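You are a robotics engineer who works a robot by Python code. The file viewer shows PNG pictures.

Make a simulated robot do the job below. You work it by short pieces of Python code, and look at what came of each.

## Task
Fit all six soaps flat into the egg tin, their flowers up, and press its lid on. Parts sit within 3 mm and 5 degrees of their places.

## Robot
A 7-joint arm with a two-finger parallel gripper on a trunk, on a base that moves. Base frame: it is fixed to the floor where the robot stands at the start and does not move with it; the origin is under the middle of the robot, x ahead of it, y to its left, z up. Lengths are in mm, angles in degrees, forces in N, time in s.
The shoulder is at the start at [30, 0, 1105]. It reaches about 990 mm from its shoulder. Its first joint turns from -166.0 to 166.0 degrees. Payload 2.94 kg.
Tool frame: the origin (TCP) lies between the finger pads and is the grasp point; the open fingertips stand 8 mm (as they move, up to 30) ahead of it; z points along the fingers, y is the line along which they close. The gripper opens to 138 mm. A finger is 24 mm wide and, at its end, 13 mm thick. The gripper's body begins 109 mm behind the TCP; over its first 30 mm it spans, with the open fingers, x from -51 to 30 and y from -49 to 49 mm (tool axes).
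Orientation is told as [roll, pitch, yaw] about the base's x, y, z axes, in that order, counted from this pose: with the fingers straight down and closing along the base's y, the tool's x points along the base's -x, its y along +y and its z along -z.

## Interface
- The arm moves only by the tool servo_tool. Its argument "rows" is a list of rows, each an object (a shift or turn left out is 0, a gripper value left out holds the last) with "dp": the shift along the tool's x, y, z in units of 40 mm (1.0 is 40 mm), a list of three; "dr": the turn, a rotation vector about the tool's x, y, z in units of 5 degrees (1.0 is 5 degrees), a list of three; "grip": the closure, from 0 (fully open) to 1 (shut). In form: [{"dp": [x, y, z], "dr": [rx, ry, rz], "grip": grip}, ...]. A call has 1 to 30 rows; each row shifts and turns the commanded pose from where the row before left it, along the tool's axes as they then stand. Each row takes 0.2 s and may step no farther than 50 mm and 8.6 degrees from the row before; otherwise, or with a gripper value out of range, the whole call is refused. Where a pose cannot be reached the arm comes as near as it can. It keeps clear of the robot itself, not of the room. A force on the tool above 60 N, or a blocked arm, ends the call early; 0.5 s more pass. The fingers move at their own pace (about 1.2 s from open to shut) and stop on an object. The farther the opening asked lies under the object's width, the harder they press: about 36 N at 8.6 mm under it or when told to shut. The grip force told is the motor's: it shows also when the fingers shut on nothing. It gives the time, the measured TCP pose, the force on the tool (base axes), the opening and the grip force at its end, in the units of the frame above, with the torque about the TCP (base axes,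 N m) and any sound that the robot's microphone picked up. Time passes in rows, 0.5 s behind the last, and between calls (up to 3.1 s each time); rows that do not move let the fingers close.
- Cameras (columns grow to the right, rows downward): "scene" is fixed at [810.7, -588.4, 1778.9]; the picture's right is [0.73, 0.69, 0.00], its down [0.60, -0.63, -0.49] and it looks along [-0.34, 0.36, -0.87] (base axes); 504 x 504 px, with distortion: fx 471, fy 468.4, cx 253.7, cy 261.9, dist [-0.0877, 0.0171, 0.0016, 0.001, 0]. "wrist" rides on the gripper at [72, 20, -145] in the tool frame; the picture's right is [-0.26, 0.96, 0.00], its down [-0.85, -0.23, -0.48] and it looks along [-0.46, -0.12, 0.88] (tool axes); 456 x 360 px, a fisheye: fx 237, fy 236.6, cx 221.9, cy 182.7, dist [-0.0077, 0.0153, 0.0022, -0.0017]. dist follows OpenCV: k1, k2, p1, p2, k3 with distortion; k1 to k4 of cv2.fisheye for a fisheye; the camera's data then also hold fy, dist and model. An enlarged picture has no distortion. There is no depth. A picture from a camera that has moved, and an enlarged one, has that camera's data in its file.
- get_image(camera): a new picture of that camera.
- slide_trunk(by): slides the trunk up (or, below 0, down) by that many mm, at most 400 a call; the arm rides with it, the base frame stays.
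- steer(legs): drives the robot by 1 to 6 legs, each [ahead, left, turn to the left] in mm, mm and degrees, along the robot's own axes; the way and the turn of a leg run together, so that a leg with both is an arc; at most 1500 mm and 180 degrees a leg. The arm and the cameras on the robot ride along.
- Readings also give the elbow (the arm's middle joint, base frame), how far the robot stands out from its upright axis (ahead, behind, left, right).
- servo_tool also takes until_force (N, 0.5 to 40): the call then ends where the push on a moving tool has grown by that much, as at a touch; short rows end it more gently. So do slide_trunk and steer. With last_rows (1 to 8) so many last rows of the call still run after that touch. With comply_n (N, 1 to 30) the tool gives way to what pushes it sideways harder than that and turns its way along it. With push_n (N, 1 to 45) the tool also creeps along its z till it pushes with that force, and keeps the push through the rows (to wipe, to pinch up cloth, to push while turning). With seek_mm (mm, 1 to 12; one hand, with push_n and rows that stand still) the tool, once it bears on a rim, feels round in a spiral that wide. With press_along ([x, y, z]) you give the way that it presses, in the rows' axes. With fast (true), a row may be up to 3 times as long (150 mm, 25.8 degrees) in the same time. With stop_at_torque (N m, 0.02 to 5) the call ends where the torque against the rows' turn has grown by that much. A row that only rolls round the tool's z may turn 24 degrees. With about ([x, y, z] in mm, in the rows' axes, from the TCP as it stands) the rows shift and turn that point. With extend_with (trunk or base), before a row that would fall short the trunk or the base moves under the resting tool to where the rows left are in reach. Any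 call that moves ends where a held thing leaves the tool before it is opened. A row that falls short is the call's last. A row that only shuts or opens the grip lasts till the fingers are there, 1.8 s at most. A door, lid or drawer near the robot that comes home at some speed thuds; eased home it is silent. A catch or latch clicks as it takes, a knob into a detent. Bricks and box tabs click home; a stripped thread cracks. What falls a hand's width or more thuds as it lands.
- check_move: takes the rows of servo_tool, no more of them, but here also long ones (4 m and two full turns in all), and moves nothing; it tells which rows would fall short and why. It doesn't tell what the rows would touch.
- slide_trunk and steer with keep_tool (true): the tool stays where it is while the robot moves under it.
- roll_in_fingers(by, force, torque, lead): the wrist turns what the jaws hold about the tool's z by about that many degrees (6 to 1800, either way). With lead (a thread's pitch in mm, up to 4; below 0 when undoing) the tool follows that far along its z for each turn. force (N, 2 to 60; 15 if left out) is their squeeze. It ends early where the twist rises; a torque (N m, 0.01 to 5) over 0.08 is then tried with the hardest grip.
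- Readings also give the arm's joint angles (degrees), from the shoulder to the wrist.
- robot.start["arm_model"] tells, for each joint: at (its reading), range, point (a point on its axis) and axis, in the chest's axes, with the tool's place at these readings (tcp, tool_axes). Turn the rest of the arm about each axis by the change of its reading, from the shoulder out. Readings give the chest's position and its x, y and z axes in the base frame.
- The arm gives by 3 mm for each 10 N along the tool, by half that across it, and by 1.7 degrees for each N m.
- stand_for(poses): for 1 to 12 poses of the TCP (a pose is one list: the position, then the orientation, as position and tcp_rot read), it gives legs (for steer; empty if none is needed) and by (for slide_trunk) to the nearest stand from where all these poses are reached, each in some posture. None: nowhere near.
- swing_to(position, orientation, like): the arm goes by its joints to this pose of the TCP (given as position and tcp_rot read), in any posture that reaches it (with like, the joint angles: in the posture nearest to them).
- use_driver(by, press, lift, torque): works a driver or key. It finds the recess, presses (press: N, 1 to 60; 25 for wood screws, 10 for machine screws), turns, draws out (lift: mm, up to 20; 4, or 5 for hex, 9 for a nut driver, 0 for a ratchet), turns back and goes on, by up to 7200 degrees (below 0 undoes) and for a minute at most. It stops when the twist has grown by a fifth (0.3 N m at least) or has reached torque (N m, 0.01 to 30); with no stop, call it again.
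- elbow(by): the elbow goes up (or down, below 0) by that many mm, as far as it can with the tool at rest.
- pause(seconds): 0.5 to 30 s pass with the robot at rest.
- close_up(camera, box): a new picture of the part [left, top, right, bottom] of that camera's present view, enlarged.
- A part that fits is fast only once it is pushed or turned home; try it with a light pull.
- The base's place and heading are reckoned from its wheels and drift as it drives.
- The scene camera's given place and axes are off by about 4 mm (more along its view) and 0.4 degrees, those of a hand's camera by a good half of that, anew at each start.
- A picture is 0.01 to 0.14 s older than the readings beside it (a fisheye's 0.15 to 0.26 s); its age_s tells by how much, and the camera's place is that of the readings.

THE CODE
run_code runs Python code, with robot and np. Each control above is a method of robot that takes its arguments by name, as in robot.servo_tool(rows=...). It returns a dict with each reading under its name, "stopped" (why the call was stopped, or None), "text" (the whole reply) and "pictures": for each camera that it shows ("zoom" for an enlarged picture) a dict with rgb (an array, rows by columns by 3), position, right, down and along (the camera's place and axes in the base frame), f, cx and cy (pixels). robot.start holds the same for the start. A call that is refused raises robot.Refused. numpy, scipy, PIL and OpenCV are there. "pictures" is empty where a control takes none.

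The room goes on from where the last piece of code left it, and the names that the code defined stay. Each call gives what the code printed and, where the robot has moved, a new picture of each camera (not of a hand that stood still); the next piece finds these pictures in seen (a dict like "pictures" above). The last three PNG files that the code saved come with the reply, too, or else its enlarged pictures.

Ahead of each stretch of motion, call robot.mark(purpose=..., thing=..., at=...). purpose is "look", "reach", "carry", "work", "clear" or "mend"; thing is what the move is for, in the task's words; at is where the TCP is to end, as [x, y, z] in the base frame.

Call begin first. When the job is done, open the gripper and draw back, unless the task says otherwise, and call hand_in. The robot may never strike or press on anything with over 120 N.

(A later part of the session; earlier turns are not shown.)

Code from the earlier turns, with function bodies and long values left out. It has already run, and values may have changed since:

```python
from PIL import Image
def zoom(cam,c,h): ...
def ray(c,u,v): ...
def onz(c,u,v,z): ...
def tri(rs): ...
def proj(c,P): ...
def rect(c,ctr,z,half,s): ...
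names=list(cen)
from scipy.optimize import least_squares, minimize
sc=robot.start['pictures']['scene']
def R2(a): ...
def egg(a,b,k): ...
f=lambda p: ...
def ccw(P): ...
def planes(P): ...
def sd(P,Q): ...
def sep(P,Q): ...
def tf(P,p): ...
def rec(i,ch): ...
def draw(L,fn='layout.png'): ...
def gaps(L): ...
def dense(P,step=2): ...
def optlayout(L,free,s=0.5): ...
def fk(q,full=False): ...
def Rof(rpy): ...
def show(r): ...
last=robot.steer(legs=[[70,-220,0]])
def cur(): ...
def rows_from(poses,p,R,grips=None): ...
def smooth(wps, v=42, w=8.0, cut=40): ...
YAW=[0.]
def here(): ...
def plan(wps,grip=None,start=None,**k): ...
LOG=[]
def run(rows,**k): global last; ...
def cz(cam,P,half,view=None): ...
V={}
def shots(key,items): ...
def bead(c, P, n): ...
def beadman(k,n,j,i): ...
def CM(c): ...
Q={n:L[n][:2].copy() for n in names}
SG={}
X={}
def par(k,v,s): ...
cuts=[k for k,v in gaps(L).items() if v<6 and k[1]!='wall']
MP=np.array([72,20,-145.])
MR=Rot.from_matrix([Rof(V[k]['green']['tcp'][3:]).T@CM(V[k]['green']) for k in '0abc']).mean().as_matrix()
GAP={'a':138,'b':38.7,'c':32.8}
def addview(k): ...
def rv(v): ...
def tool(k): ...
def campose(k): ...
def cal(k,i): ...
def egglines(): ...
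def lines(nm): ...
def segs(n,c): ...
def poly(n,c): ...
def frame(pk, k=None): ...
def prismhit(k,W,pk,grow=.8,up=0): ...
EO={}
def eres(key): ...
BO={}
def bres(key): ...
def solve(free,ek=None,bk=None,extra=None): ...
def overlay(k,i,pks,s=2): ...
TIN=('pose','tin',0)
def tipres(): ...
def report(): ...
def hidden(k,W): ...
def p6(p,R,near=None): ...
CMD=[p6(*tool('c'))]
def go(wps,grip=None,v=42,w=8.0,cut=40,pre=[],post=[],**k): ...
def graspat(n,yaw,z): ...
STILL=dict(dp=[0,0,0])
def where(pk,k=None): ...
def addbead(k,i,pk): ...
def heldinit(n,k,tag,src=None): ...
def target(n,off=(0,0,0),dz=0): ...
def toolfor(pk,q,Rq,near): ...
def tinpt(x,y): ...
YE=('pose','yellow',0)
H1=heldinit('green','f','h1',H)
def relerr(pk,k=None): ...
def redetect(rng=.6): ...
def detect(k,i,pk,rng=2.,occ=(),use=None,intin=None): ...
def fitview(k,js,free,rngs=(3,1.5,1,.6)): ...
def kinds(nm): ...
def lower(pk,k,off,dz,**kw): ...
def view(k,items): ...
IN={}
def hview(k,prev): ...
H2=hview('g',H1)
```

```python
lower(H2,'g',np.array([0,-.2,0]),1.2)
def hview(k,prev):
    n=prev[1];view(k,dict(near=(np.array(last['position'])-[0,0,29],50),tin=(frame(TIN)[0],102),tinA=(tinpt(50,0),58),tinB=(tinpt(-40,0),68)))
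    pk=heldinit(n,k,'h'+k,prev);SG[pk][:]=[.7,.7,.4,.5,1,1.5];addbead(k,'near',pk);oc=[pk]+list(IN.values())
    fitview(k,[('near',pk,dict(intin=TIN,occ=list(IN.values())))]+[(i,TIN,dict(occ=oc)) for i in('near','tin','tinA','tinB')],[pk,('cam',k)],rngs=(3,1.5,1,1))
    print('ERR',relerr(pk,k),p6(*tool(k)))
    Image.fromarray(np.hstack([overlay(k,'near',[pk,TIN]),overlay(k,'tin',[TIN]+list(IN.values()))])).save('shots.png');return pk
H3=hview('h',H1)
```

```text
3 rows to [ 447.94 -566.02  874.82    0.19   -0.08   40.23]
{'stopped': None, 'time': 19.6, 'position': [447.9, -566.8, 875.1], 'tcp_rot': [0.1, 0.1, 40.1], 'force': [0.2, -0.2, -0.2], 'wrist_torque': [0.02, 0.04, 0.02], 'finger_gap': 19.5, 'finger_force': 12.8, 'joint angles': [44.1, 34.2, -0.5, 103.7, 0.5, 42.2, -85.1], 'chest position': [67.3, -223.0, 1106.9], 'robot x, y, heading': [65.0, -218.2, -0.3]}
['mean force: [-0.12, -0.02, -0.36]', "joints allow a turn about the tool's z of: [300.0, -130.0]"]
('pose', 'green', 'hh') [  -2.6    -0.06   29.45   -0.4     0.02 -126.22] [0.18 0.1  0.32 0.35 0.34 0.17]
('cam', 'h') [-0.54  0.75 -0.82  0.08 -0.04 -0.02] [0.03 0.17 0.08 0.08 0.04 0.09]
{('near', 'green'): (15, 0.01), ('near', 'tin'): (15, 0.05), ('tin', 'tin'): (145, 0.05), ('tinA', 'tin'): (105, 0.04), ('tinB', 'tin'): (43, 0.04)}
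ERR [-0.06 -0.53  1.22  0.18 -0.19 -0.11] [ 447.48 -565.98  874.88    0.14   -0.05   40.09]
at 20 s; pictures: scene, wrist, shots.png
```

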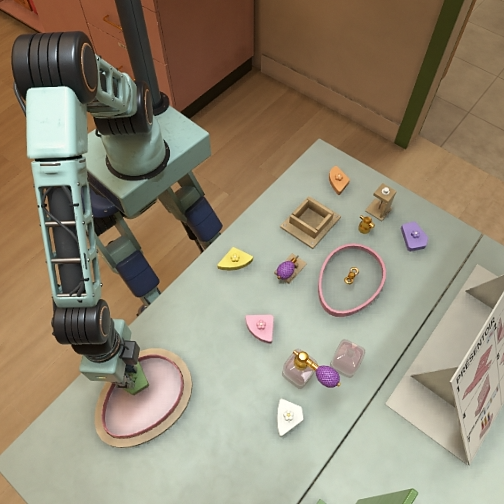

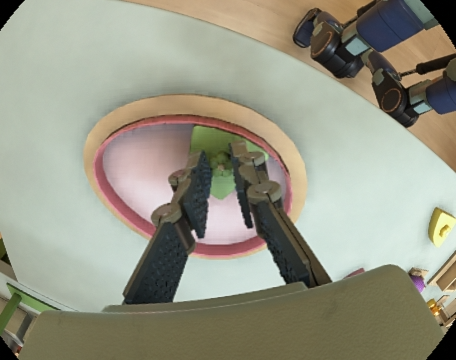

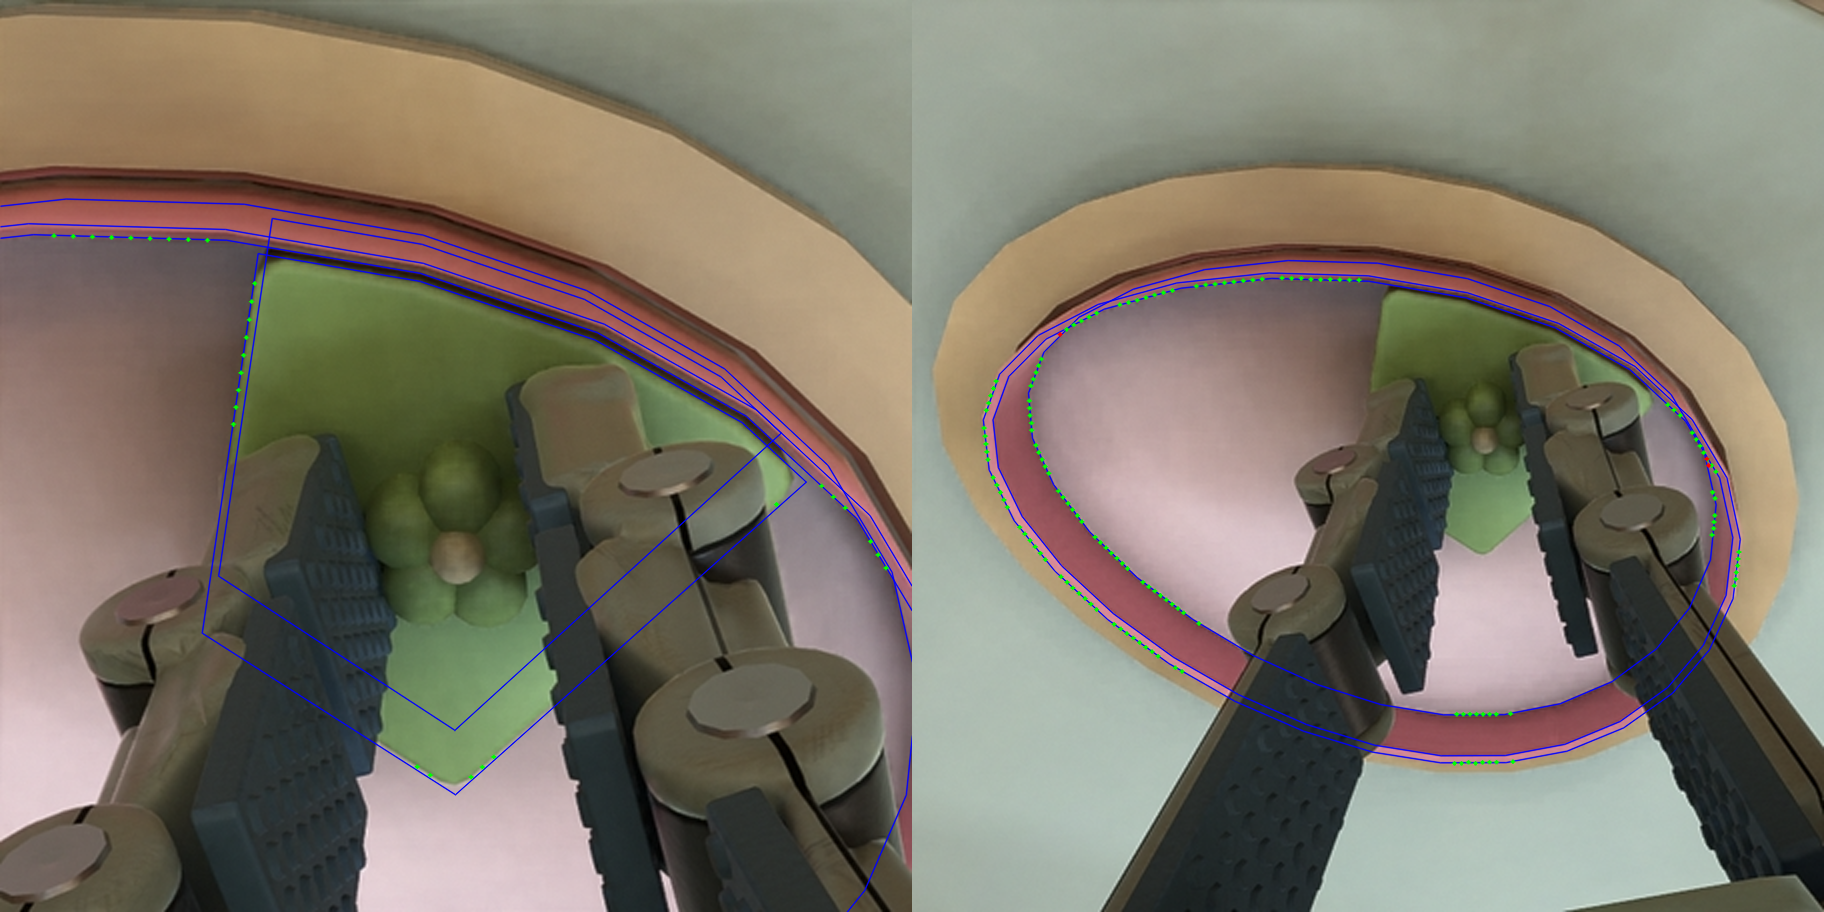

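```python
def setdown(pk,k):
    n=pk[1];e=relerr(pk,k);CMD[0]=p6(*tool(k));d=float(e[2]+.1)
    run([dict(dp=[0,0,d/80]),dict(dp=[0,0,d/80]),STILL,STILL]);CMD[0][2]-=d
    q,R=frame(pk,k);key=('pose',n,1);par(key,[q[0],q[1],np.degrees(np.arctan2(R[1,0],R[0,0]))],[1,1,1.5]);IN[n]=key
def leave(n,nxt,G,zc=915,via=[]):
    c=CMD[0].copy()
    robot.mark(purpose='clear',thing=n+' soap',at=[float(c[0]),float(c[1]),zc])
    run([dict(grip=.82)])
    robot.mark(purpose='reach',thing=nxt,at=G[:3])
    s=np.sign(G[3]-c[5])*min(3,abs(G[3]-c[5])/5)
    rows,P=plan([[c[0],c[1],c[2]+10,c[5]],[c[0],c[1],zc,c[5]+s]]+via+[[G[0],G[1],zc,G[3]-s],[G[0],G[1],G[2]+17,G[3]]],start=c,cut=22)
    for r,p in zip(rows,P):
        if p[2]>c[2]+12: r['grip']=.76;break
    print(len(rows),'rows');YAW[0]=P[-1][5];r=run(rows+[STILL]*2);CMD[0]=P[-1]
setdown(H3,'h')
G=graspat('pink',78,865.9);print(G)
if abs(last['force'][2])<6: leave('green','pink soap',G)
def pview(k,n,others=()):
    pk=('pose',n,0);view(k,{m:(where(('pose',m,0)),55) for m in(n,)+tuple(others)})
    addbead(k,n,pk);solve([('cam',k)],ek=[])
    fitview(k,[(m,('pose',m,0)) for m in V[k] if m!='full'],[('cam',k)],rngs=(1.5,1,.6));CMD[0]=p6(*tool(k));print(CMD[0])
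    Image.fromarray(overlay(k,n,[pk])).save('shots.png')
pview('i','pink')
```

```text
{'stopped': None, 'time': 20.5, 'position': [446.5, -567.4, 875.1], 'tcp_rot': [0.1, 0.1, 40.1], 'force': [0.5, 0.4, 1.5], 'wrist_torque': [0.01, 0.02, -0.01], 'finger_gap': 19.5, 'finger_force': 13.1, 'joint angles': [44.2, 34.4, -0.5, 103.7, 0.5, 42.0, -85.2], 'chest position': [67.2, -222.9, 1106.9], 'robot x, y, heading': [65.0, -218.2, -0.3]}
['mean force: [0.36, 0.48, 1.2]', "joints allow a turn about the tool's z of: [300.0, -130.0]"]
[560.3630168099844, -297.5662171443308, 865.9, 78.69762095707159]
{'stopped': None, 'time': 21.1, 'position': [446.3, -567.4, 875.1], 'tcp_rot': [0.0, 0.1, 40.5], 'force': [0.8, 0.1, -0.3], 'wrist_torque': [0.0, 0.02, 0.04], 'finger_gap': 24.6, 'finger_force': 0.0, 'joint angles': [44.2, 34.3, -0.4, 103.7, 0.4, 42.0, -85.4], 'chest position': [67.2, -223.0, 1106.8], 'robot x, y, heading': [65.0, -218.2, -0.3]}
['mean force: [0.02, 0.35, 0.58]', "joints allow a turn about the tool's z of: [300.0, -130.0]"]
11 rows
{'stopped': None, 'time': 23.8, 'position': [558.6, -296.5, 882.0], 'tcp_rot': [-0.1, 0.3, 79.1], 'force': [0.3, 0.0, -0.8], 'wrist_torque': [0.01, -0.01, 0.03], 'finger_gap': 32.8, 'finger_force': 0.0, 'joint angles': [18.6, 31.3, 12.0, 108.8, -9.7, 40.9, -80.1], 'chest position': [67.2, -222.9, 1106.9], 'robot x, y, heading': [65.0, -218.2, -0.3]}
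['mean force: [0.32, -0.22, -0.43]', "joints allow a turn about the tool's z of: [310.0, -130.0]"]
('cam', 'i') [-0.1   1.14 -0.51  0.02  0.05  0.09] [0.13 0.14 0.2  0.13 0.13 0.11]
{('pink', 'pink'): (44, 0.01)}
[ 558.88 -295.09  881.42   -0.01    0.19   79.11]
at 24 s; pictures: scene, wrist, shots.png
```

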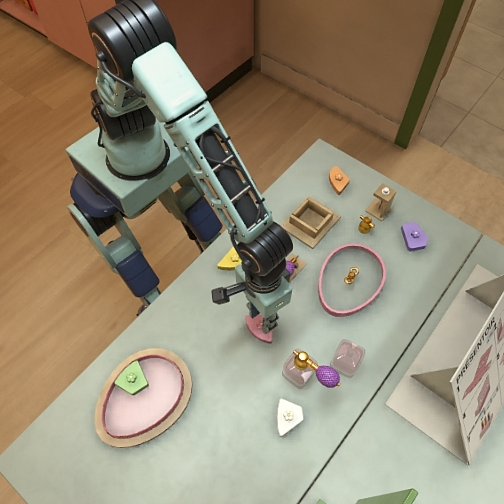

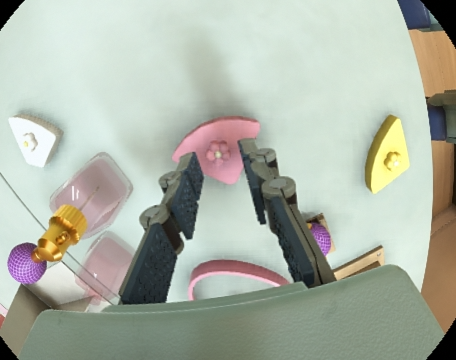

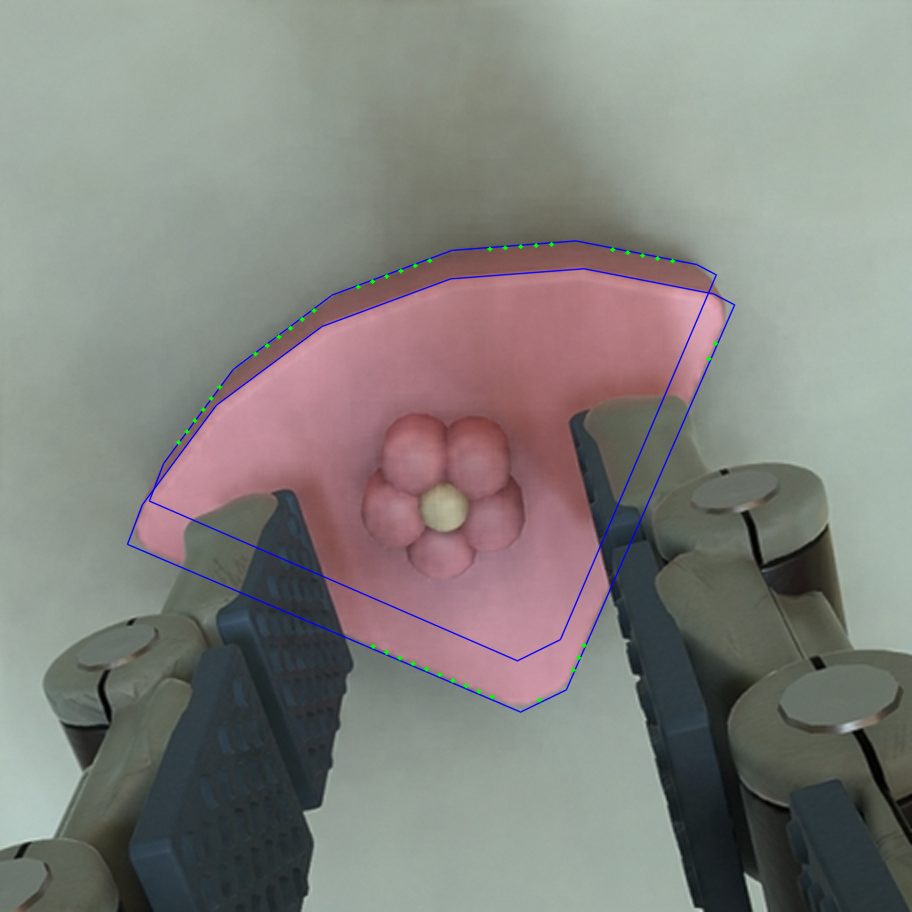

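```python
def scheck(k):
    V[k]={n:dict(zoom('scene',np.round(proj(cal('s','tin')|{a:sc[a] for a in('f','fy','cx','cy','dist','model')},where(pk))[0]),26),cam='scene') for n,pk in IN.items()}
    for i,c in enumerate([(125,418),(163,378)]): V[k]['tin%d'%i]=dict(zoom('scene',c,32),cam='scene')
    V[k]['tin']=dict(zoom('scene',(144,397),50),cam='scene')
    for D in(EO,BO):
        for e in [e for e in D if e[2] in IN.values()]: del D[e]
    T2=('pose','tin',k);par(T2,X[TIN],[1,1,1])
    fitview(k,[(i,T2,dict(occ=list(IN.values()),use=[0,1])) for i in V[k] if i!='tin'],[T2],rngs=(1.5,.8,.6));print('tin moved',X[T2]-X[TIN])
    for n,pk in IN.items(): addbead(k,n,pk)
    solve(list(IN.values()),ek=[],bk=[e for e in BO if e[0]==k])
    fitview(k,[(n,pk,dict(intin=T2,occ=[q for q in IN.values() if q!=pk])) for n,pk in IN.items()],list(IN.values()),rngs=(1,.7,.6))
    for n,pk in IN.items(): print('PLACE',n,relerr(pk)[[0,1,5]])
    Image.fromarray(np.hstack([overlay(k,'tin',[T2]+list(IN.values())),overlay(k,list(IN)[-1],[T2]+list(IN.values()))])).resize((1800,900),Image.LANCZOS).save('sc.png')
    for e in [e for e in EO if e[2]==T2]: del EO[e]
    return X.pop(T2)
pview('i','pink',('white','yellow'))
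sg=solve(list(X),extra=tipres);print({k:X[k] for k in('ztop','zrim','mount','gw','g',TIN)})
scheck('s1')
def grab(n,k,yaw):
    CMD[0]=p6(*tool(k));G=graspat(n,yaw,X['ztop'][0]+29.7);c=CMD[0]
    robot.mark(purpose='reach',thing=n+' soap',at=G[:3])
    r=go([[G[0],G[1],c[2]-7,G[3]],G],v=6,cut=3,until_force=4)
    if not r['stopped']: run([dict(grip=.885),STILL])
def gview(k,n):
    src=('pose',n,0);view(k,{'near':(where(src),50)});pk=heldinit(n,k,'h'+k);SG[pk][:]=[2,2,.8,.5,.6,3];addbead(k,'near',pk)
    solve([pk],ek=[],bk=[e for e in BO if e[0]==k]);fitview(k,[('near',pk)],[pk],rngs=(1.5,1,.6))
    Image.fromarray(overlay(k,'near',[pk])).save('shots.png');return pk
grab('pink','i',78)
H=gview('j','pink')
```

```text
('cam', 'i') [ 0.02  1.09 -0.71  0.13  0.17  0.12] [0.07 0.08 0.04 0.08 0.04 0.01]
{('pink', 'pink'): (44, 0.04), ('white', 'white'): (55, 0.02), ('yellow', 'yellow'): (50, 0.01)}
[ 559.01 -295.14  881.23    0.13    0.11   79.13]
{'ztop': array([836.25]), 'zrim': array([846.26]), 'mount': array([-2.76, -0.19,  2.83, -0.09,  0.03, -0.04]), 'gw': array([1.23]), 'g': array([1.48]), ('pose', 'tin', 0): array([ 489.2 , -575.85,  -85.98])}
('pose', 'tin', 's1') [ 489.2  -575.82  -86.05] [0.01 0.02 0.03]
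{('green', 'tin'): (121, 0.05), ('tin0', 'tin'): (139, 0.05), ('tin1', 'tin'): (128, 0.05)}
tin moved [ 0.    0.03 -0.07]
('pose', 'green', 1) [ 449.08 -564.93  -85.59] [0.03 0.03 0.09]
{('green', 'tin'): (121, 0.05), ('tin0', 'tin'): (139, 0.05), ('tin1', 'tin'): (128, 0.05), ('green', 'green'): (85, 0.03)}
PLACE green [ 0.47 -1.07  0.39]
5 rows to [ 560.23 -297.89  865.95    0.      0.     78.72]
{'stopped': None, 'time': 25.1, 'position': [560.8, -299.5, 867.6], 'tcp_rot': [0.0, 0.1, 78.7], 'force': [0.5, 0.5, 0.1], 'wrist_torque': [-0.03, 0.01, 0.02], 'finger_gap': 32.8, 'finger_force': 0.1, 'joint angles': [17.3, 33.0, 10.1, 108.6, -8.9, 39.1, -80.6], 'chest position': [67.3, -223.0, 1106.8], 'robot x, y, heading': [65.0, -218.2, -0.3]}
["joints allow a turn about the tool's z of: [310.0, -130.0]"]
{'stopped': None, 'time': 25.9, 'position': [560.7, -299.6, 867.6], 'tcp_rot': [0.0, 0.1, 78.7], 'force': [-1.1, -1.2, 0.0], 'wrist_torque': [0.0, -0.02, 0.02], 'finger_gap': 19.3, 'finger_force': 10.5, 'joint angles': [17.3, 33.0, 10.1, 108.6, -8.9, 39.1, -80.6], 'chest position': [67.2, -223.0, 1106.8], 'robot x, y, heading': [65.0, -218.2, -0.3]}
['mean force: [-0.28, 0.07, 0.12]', "joints allow a turn about the tool's z of: [310.0, -130.0]"]
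('pose', 'pink', 'hj') [ -0.11  -1.14  30.64  -0.23  -0.28 -18.02] [0.09 0.07 0.24 0.32 0.3  0.14]
{('near', 'pink'): (39, 0.03)}
at 26 s; pictures: scene, wrist, sc.png, shots.png
```

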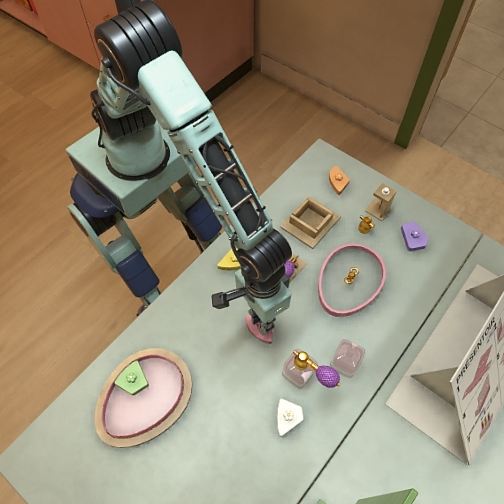

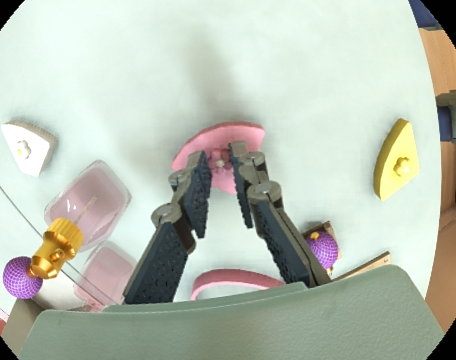

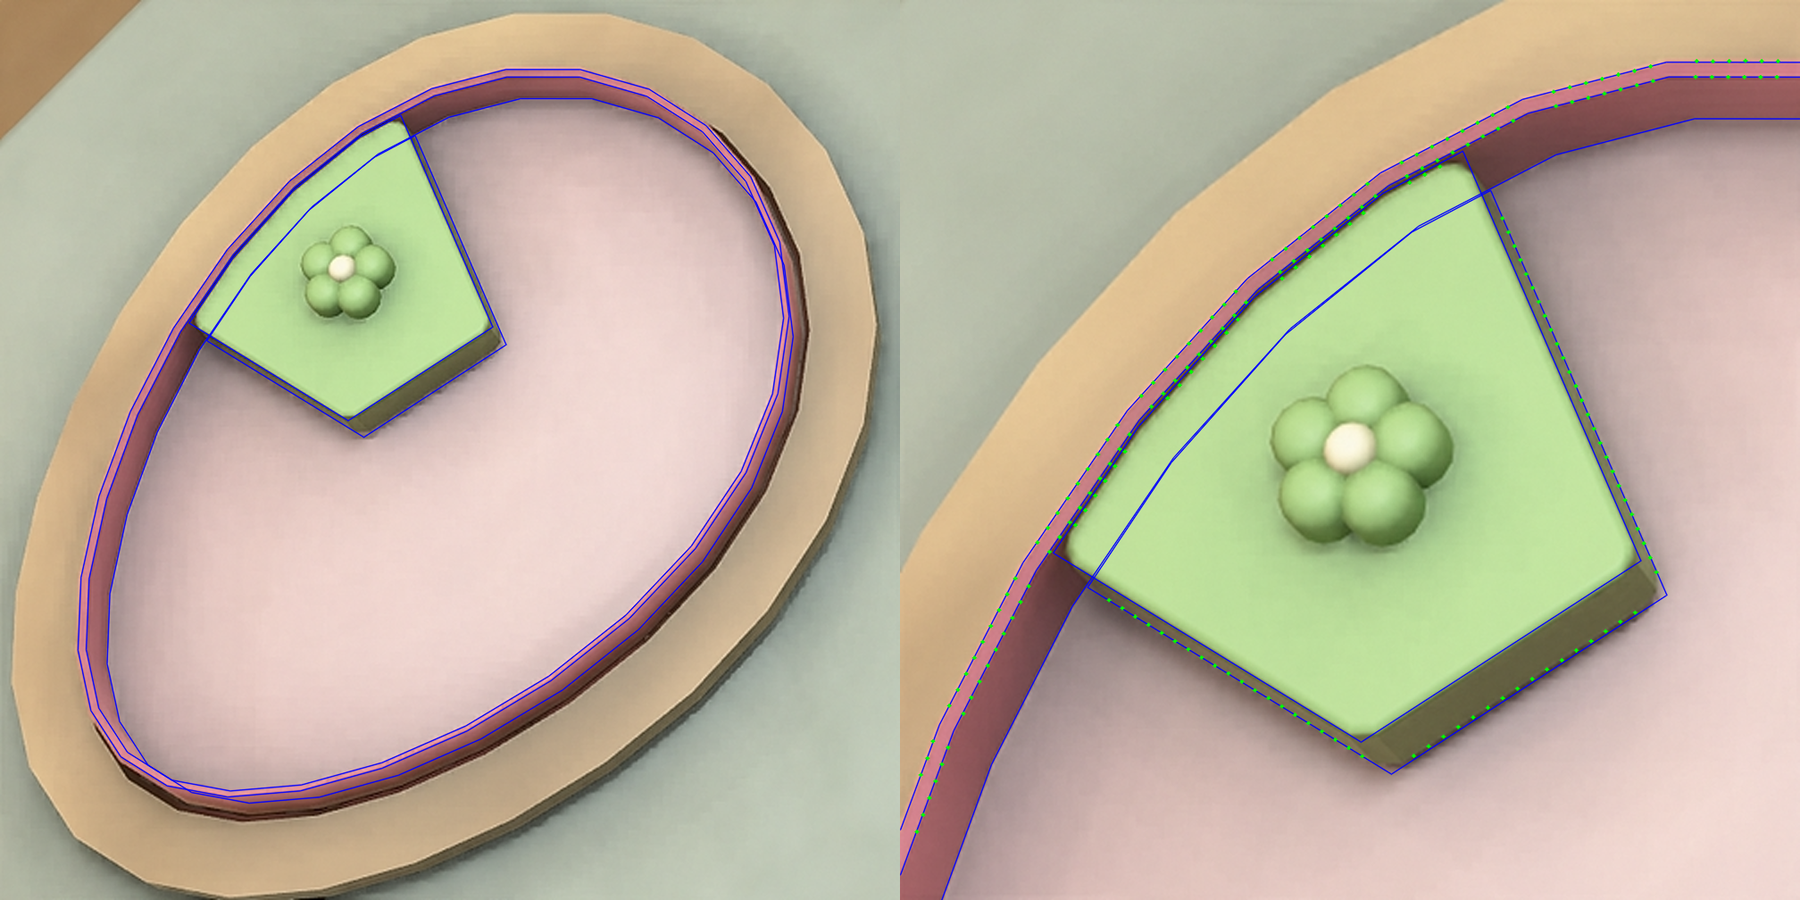

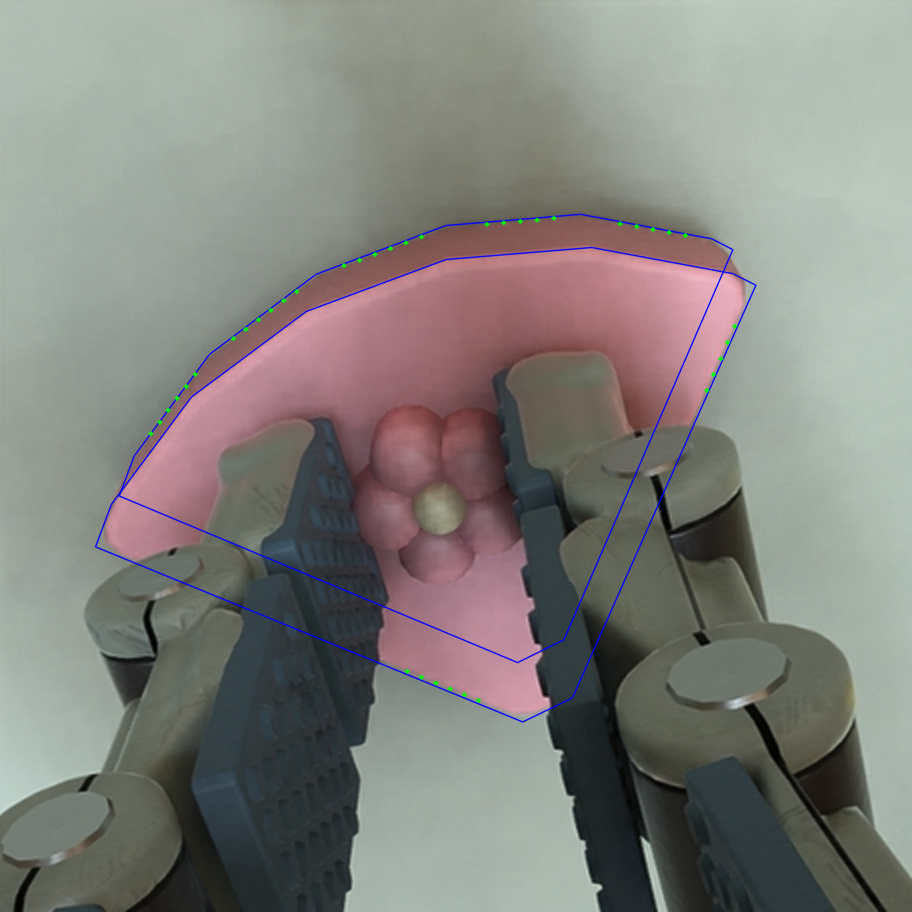

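```python
def chamf(n):
    P=poly(*lines(n));o=[]
    for a,b,c in zip(np.roll(P,1,0),P,np.roll(P,-1,0)):
        u,v=a-b,c-b;lu,lv=np.linalg.norm(u),np.linalg.norm(v)
        o+=[b+u/lu*min(1.5,lu*.4),b+v/lv*min(1.5,lv*.4)] if u@v/lu/lv>-.8 else [b]
    return np.array(o)
def offsets():
    SS={n:chamf(n) for n in names};D={n:dense(SS[n],4) for n in names};EE=poly(*egglines())
    fix={n:relerr(pk)[[0,1,5]] for n,pk in IN.items()};free=[n for n in names if n not in IN]
    def M(x): m=dict(fix);m.update({n:x[3*i:3*i+3] for i,n in enumerate(free)});return m
    def f(x):
        m={n:v+np.r_[Q[n],0] for n,v in M(x).items()};W={n:tf(D[n],m[n]) for n in m};P={n:tf(SS[n],m[n]) for n in m}
        o=[-sd(EE,W[n])+1.3 for n in free]+[sd(P[a],W[b]) for a in m for b in m if a!=b and(a in free or b in free)]
        return np.exp(-np.clip(np.concatenate(o)-2,-5,20)/.6)
    m=M(least_squares(f,np.zeros(3*len(free))).x) if free else fix;P={n:tf(SS[n],m[n]+np.r_[Q[n],0]) for n in m}
    print({n:(m[n].round(2),round(float(-sd(EE,P[n]).max()),2)) for n in m},{c:round(float(sep(P[c[0]],P[c[1]])),2) for c in cuts});return m
OFF=offsets()
def carry(pk,k,near,zc=925,via=[],dz=22):
    n=pk[1];hv=toolfor(pk,*target(n,OFF[n],dz),near);hv[3:5]=0;hv[:3]=target(n,OFF[n],dz)[0]-Rof(hv[3:])@X[pk][:3]
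    c=CMD[0]=p6(*tool(k));robot.mark(purpose='carry',thing=n+' soap',at=[float(hv[0]),float(hv[1]),float(hv[2]-dz)])
    s=np.sign(hv[5]-c[5])*min(4,abs(hv[5]-c[5])/5)
    go([[c[0],c[1],zc,c[5]+s]]+via+[[hv[0],hv[1],923,hv[5]-s/2],hv],cut=20,post=[STILL]*2)
carry(H,'j',-68)
H1=hview('k',H)
last=robot.pause(seconds=1.0);show(last)
H2=hview('l',H)
```

```text
{'green': (array([ 0.47, -1.07,  0.39]), 0.09), 'yellow': (array([-0.8 ,  0.19,  0.65]), 0.58), 'pink': (array([-0.27, -0.71,  0.62]), 0.56), 'white': (array([ 0.87, -0.19,  0.35]), 0.53), 'orange': (array([0.45, 0.57, 0.38]), 0.42), 'purple': (array([-0.19,  0.1 ,  0.66]), 1.04)} {('orange', 'white'): 2.02, ('orange', 'purple'): 1.99, ('yellow', 'pink'): 2.17, ('yellow', 'purple'): 2.15, ('pink', 'green'): 2.16, ('pink', 'purple'): 1.99, ('white', 'green'): 2.01, ('white', 'purple'): 2.27, ('green', 'purple'): 2.35}
21 rows to [ 468.67 -515.66  896.92    0.      0.    -67.35]
{'stopped': None, 'time': 30.6, 'position': [468.2, -517.7, 896.9], 'tcp_rot': [0.1, -0.1, -67.3], 'force': [0.4, 0.2, -0.6], 'wrist_torque': [-0.02, -0.04, 0.02], 'finger_gap': 19.3, 'finger_force': 10.3, 'joint angles': [20.5, 31.9, -22.8, 106.9, 17.1, 44.4, 14.5], 'chest position': [67.2, -223.0, 1106.8], 'robot x, y, heading': [65.0, -218.2, -0.3]}
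['mean force: [0.4, -0.35, -1.09]', "joints allow a turn about the tool's z of: [190.0, -250.0]"]
('pose', 'pink', 'hk') [ -0.1   -1.13  30.58  -0.29  -0.24 -18.  ] [0.09 0.07 0.21 0.32 0.32 0.14]
('cam', 'k') [-0.04 -0.01 -0.82  0.32  0.09  0.03] [0.08 0.04 0.2  0.06 0.08 0.09]
{('near', 'pink'): (39, 0.02), ('near', 'tin'): (43, 0.05), ('tin', 'tin'): (119, 0.09), ('tinA', 'tin'): (18, 0.03), ('tinB', 'tin'): (104, 0.05)}
ERR [ 2.31 -0.92 21.21 -0.12 -0.08  0.77] [ 468.6  -518.4   896.06    0.15    0.2   -67.22]
{'stopped': None, 'time': 31.6, 'position': [468.3, -517.7, 897.2], 'tcp_rot': [0.0, -0.1, -67.1], 'force': [1.0, -0.3, -0.9], 'wrist_torque': [0.01, -0.02, -0.02], 'finger_gap': 19.3, 'finger_force': 10.3, 'joint angles': [20.5, 31.8, -22.8, 106.9, 17.1, 44.4, 14.5], 'chest position': [67.3, -223.0, 1106.8], 'robot x, y, heading': [65.0, -218.2, -0.3]}
['mean force: [0.29, 0.24, -0.58]']
('pose', 'pink', 'hl') [ -0.11  -1.2   30.71  -0.2   -0.13 -17.93] [0.09 0.07 0.21 0.33 0.32 0.14]
('cam', 'l') [-0.12 -0.32 -1.08  0.12 -0.05  0.04] [0.07 0.04 0.19 0.06 0.08 0.09]
{('near', 'pink'): (39, 0.02), ('near', 'tin'): (42, 0.05), ('tin', 'tin'): (120, 0.05), ('tinA', 'tin'): (17, 0.04), ('tinB', 'tin'): (104, 0.05)}
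ERR [ 2.76 -0.97 21.13  0.01 -0.19  1.  ] [ 468.6  -518.69  896.12    0.14   -0.05  -67.06]
at 32 s; pictures: scene, wrist, shots.png
```

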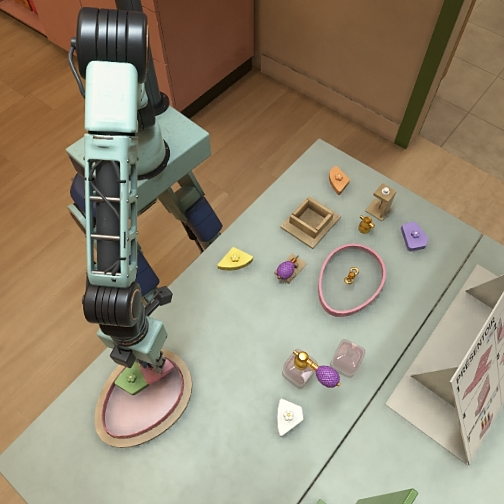

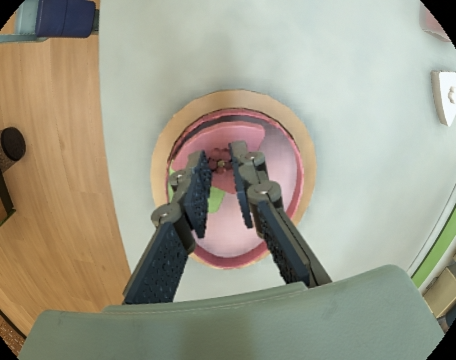

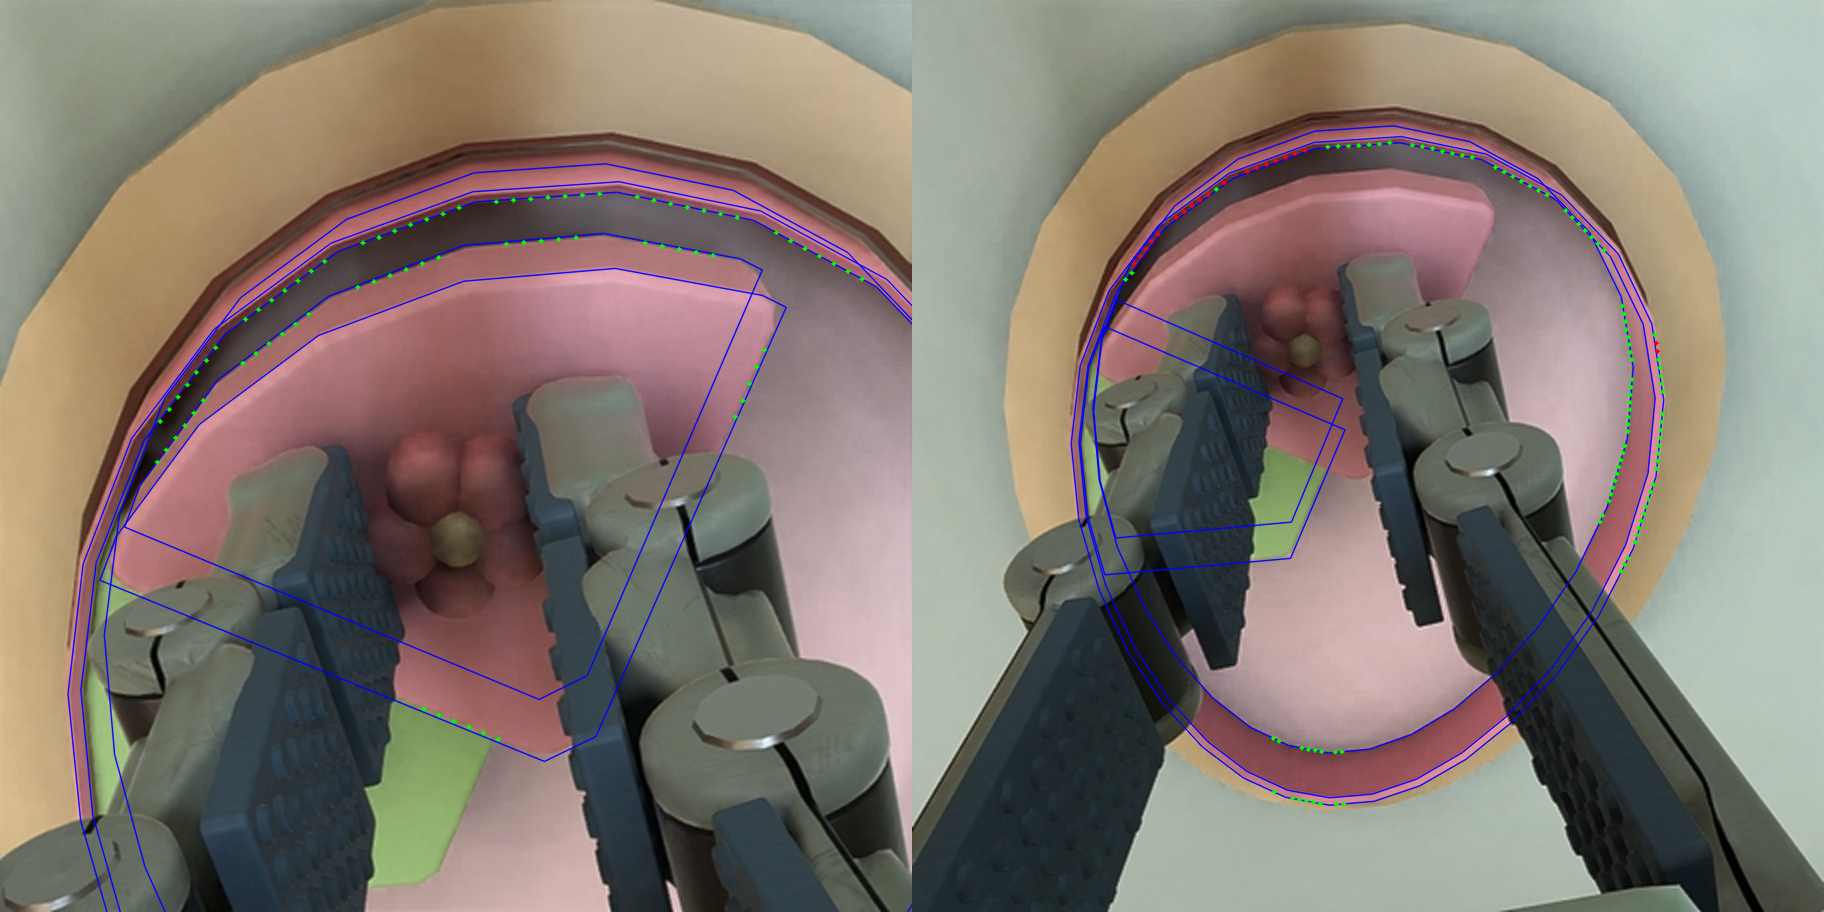

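```python
def lower(pk,k,dz,off=None,v=4,**kw):
    off=OFF[pk[1]] if off is None else np.array(off,float)
    CMD[0]=p6(*tool(k));c=CMD[0];t=toolfor(pk,*target(pk[1],off,dz),c[5]);t[3:5]=c[3:5]
    q,Rq=target(pk[1],off,dz);t[:3]=q-Rof(t[3:])@X[pk][:3]
    m=t.copy();m[2]=c[2]-min(2.5,(c[2]-t[2])*.7)
    return go([m,t],v=v,cut=1,post=[STILL]*2,until_force=kw.pop('until_force',4),**kw)
lower(H2,'l',18.2,v=2)
H3=hview('m',H)
```

```text
4 rows to [ 468.65 -515.65  893.18    0.14   -0.05  -67.44]
{'stopped': None, 'time': 33.0, 'position': [468.5, -514.7, 893.9], 'tcp_rot': [0.2, 0.0, -67.6], 'force': [0.0, -0.9, -0.6], 'wrist_torque': [-0.01, 0.0, 0.0], 'finger_gap': 19.3, 'finger_force': 10.6, 'joint angles': [20.0, 31.8, -22.9, 107.6, 17.2, 43.9, 15.2], 'chest position': [67.3, -223.0, 1106.8], 'robot x, y, heading': [65.0, -218.2, -0.3]}
['mean force: [0.03, -0.06, -0.23]', "joints allow a turn about the tool's z of: [190.0, -250.0]"]
('pose', 'pink', 'hm') [ -0.11  -1.14  30.63  -0.28  -0.19 -17.93] [0.09 0.07 0.21 0.32 0.32 0.14]
('cam', 'm') [ 0.39  0.4   0.17  0.01 -0.13  0.04] [0.24 0.07 0.34 0.09 0.1  0.1 ]
{('near', 'pink'): (39, 0.02), ('near', 'tin'): (8, 0.0), ('tin', 'tin'): (81, 0.07), ('tinA', 'tin'): (19, 0.03), ('tinB', 'tin'): (66, 0.05)}
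ERR [-1.41 -0.97 19.1   0.05 -0.3   0.47] [ 468.18 -514.55  894.01    0.24   -0.11  -67.58]
at 33 s; pictures: scene, wrist, shots.png
```

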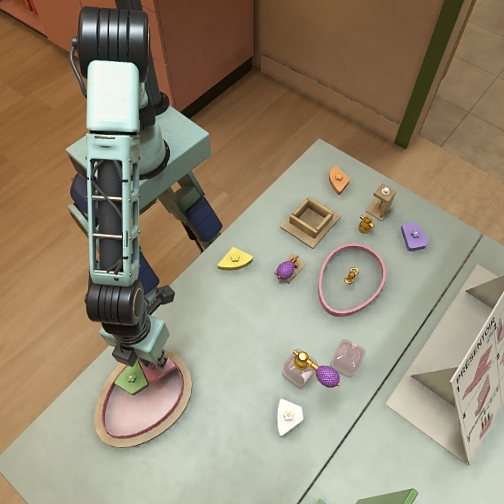

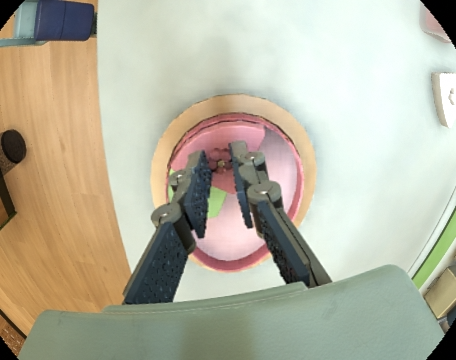

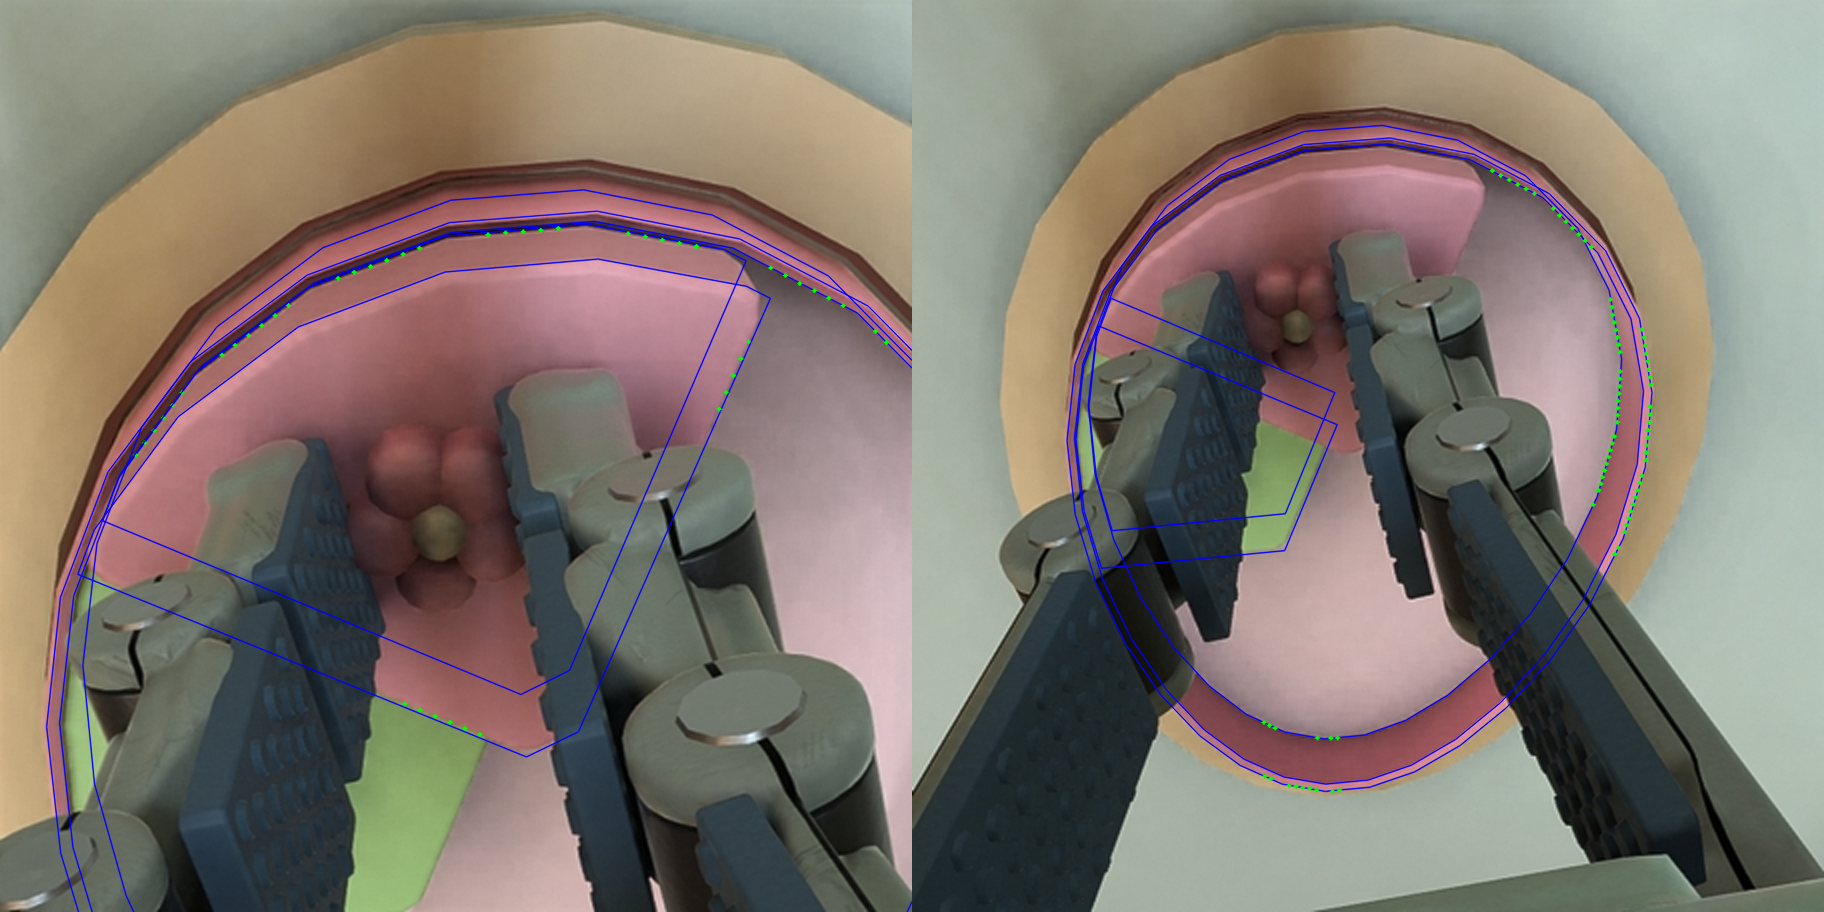

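```python
lower(H3,'m',2.0,v=4)
H4=hview('n',H)
```

```text
7 rows to [ 468.53 -515.67  876.91    0.24   -0.11  -67.44]
{'stopped': None, 'time': 35.0, 'position': [468.2, -515.9, 877.3], 'tcp_rot': [0.2, 0.0, -67.6], 'force': [0.0, -0.2, -0.1], 'wrist_torque': [0.02, 0.0, 0.01], 'finger_gap': 19.3, 'finger_force': 10.7, 'joint angles': [20.9, 33.7, -22.0, 107.8, 18.2, 41.8, 14.2], 'chest position': [67.2, -223.0, 1106.8], 'robot x, y, heading': [65.0, -218.2, -0.3]}
['mean force: [0.13, 0.51, -0.48]', "joints allow a turn about the tool's z of: [190.0, -250.0]"]
('pose', 'pink', 'hn') [ -0.05  -1.11  30.65  -0.28  -0.43 -17.85] [0.21 0.12 0.38 0.44 0.53 0.46]
('cam', 'n') [ 0.27 -0.2  -1.22  0.01  0.06 -0.02] [0.15 0.05 0.3  0.09 0.08 0.1 ]
{('near', 'pink'): (11, 0.02), ('near', 'tin'): (21, 0.06), ('tin', 'tin'): (95, 0.08), ('tinA', 'tin'): (16, 0.06), ('tinB', 'tin'): (83, 0.04)}
ERR [ 0.25 -1.    1.08 -0.01 -0.55  0.46] [ 468.35 -516.26  876.      0.1    -0.08  -67.67]
at 35 s; pictures: scene, wrist, shots.png
```

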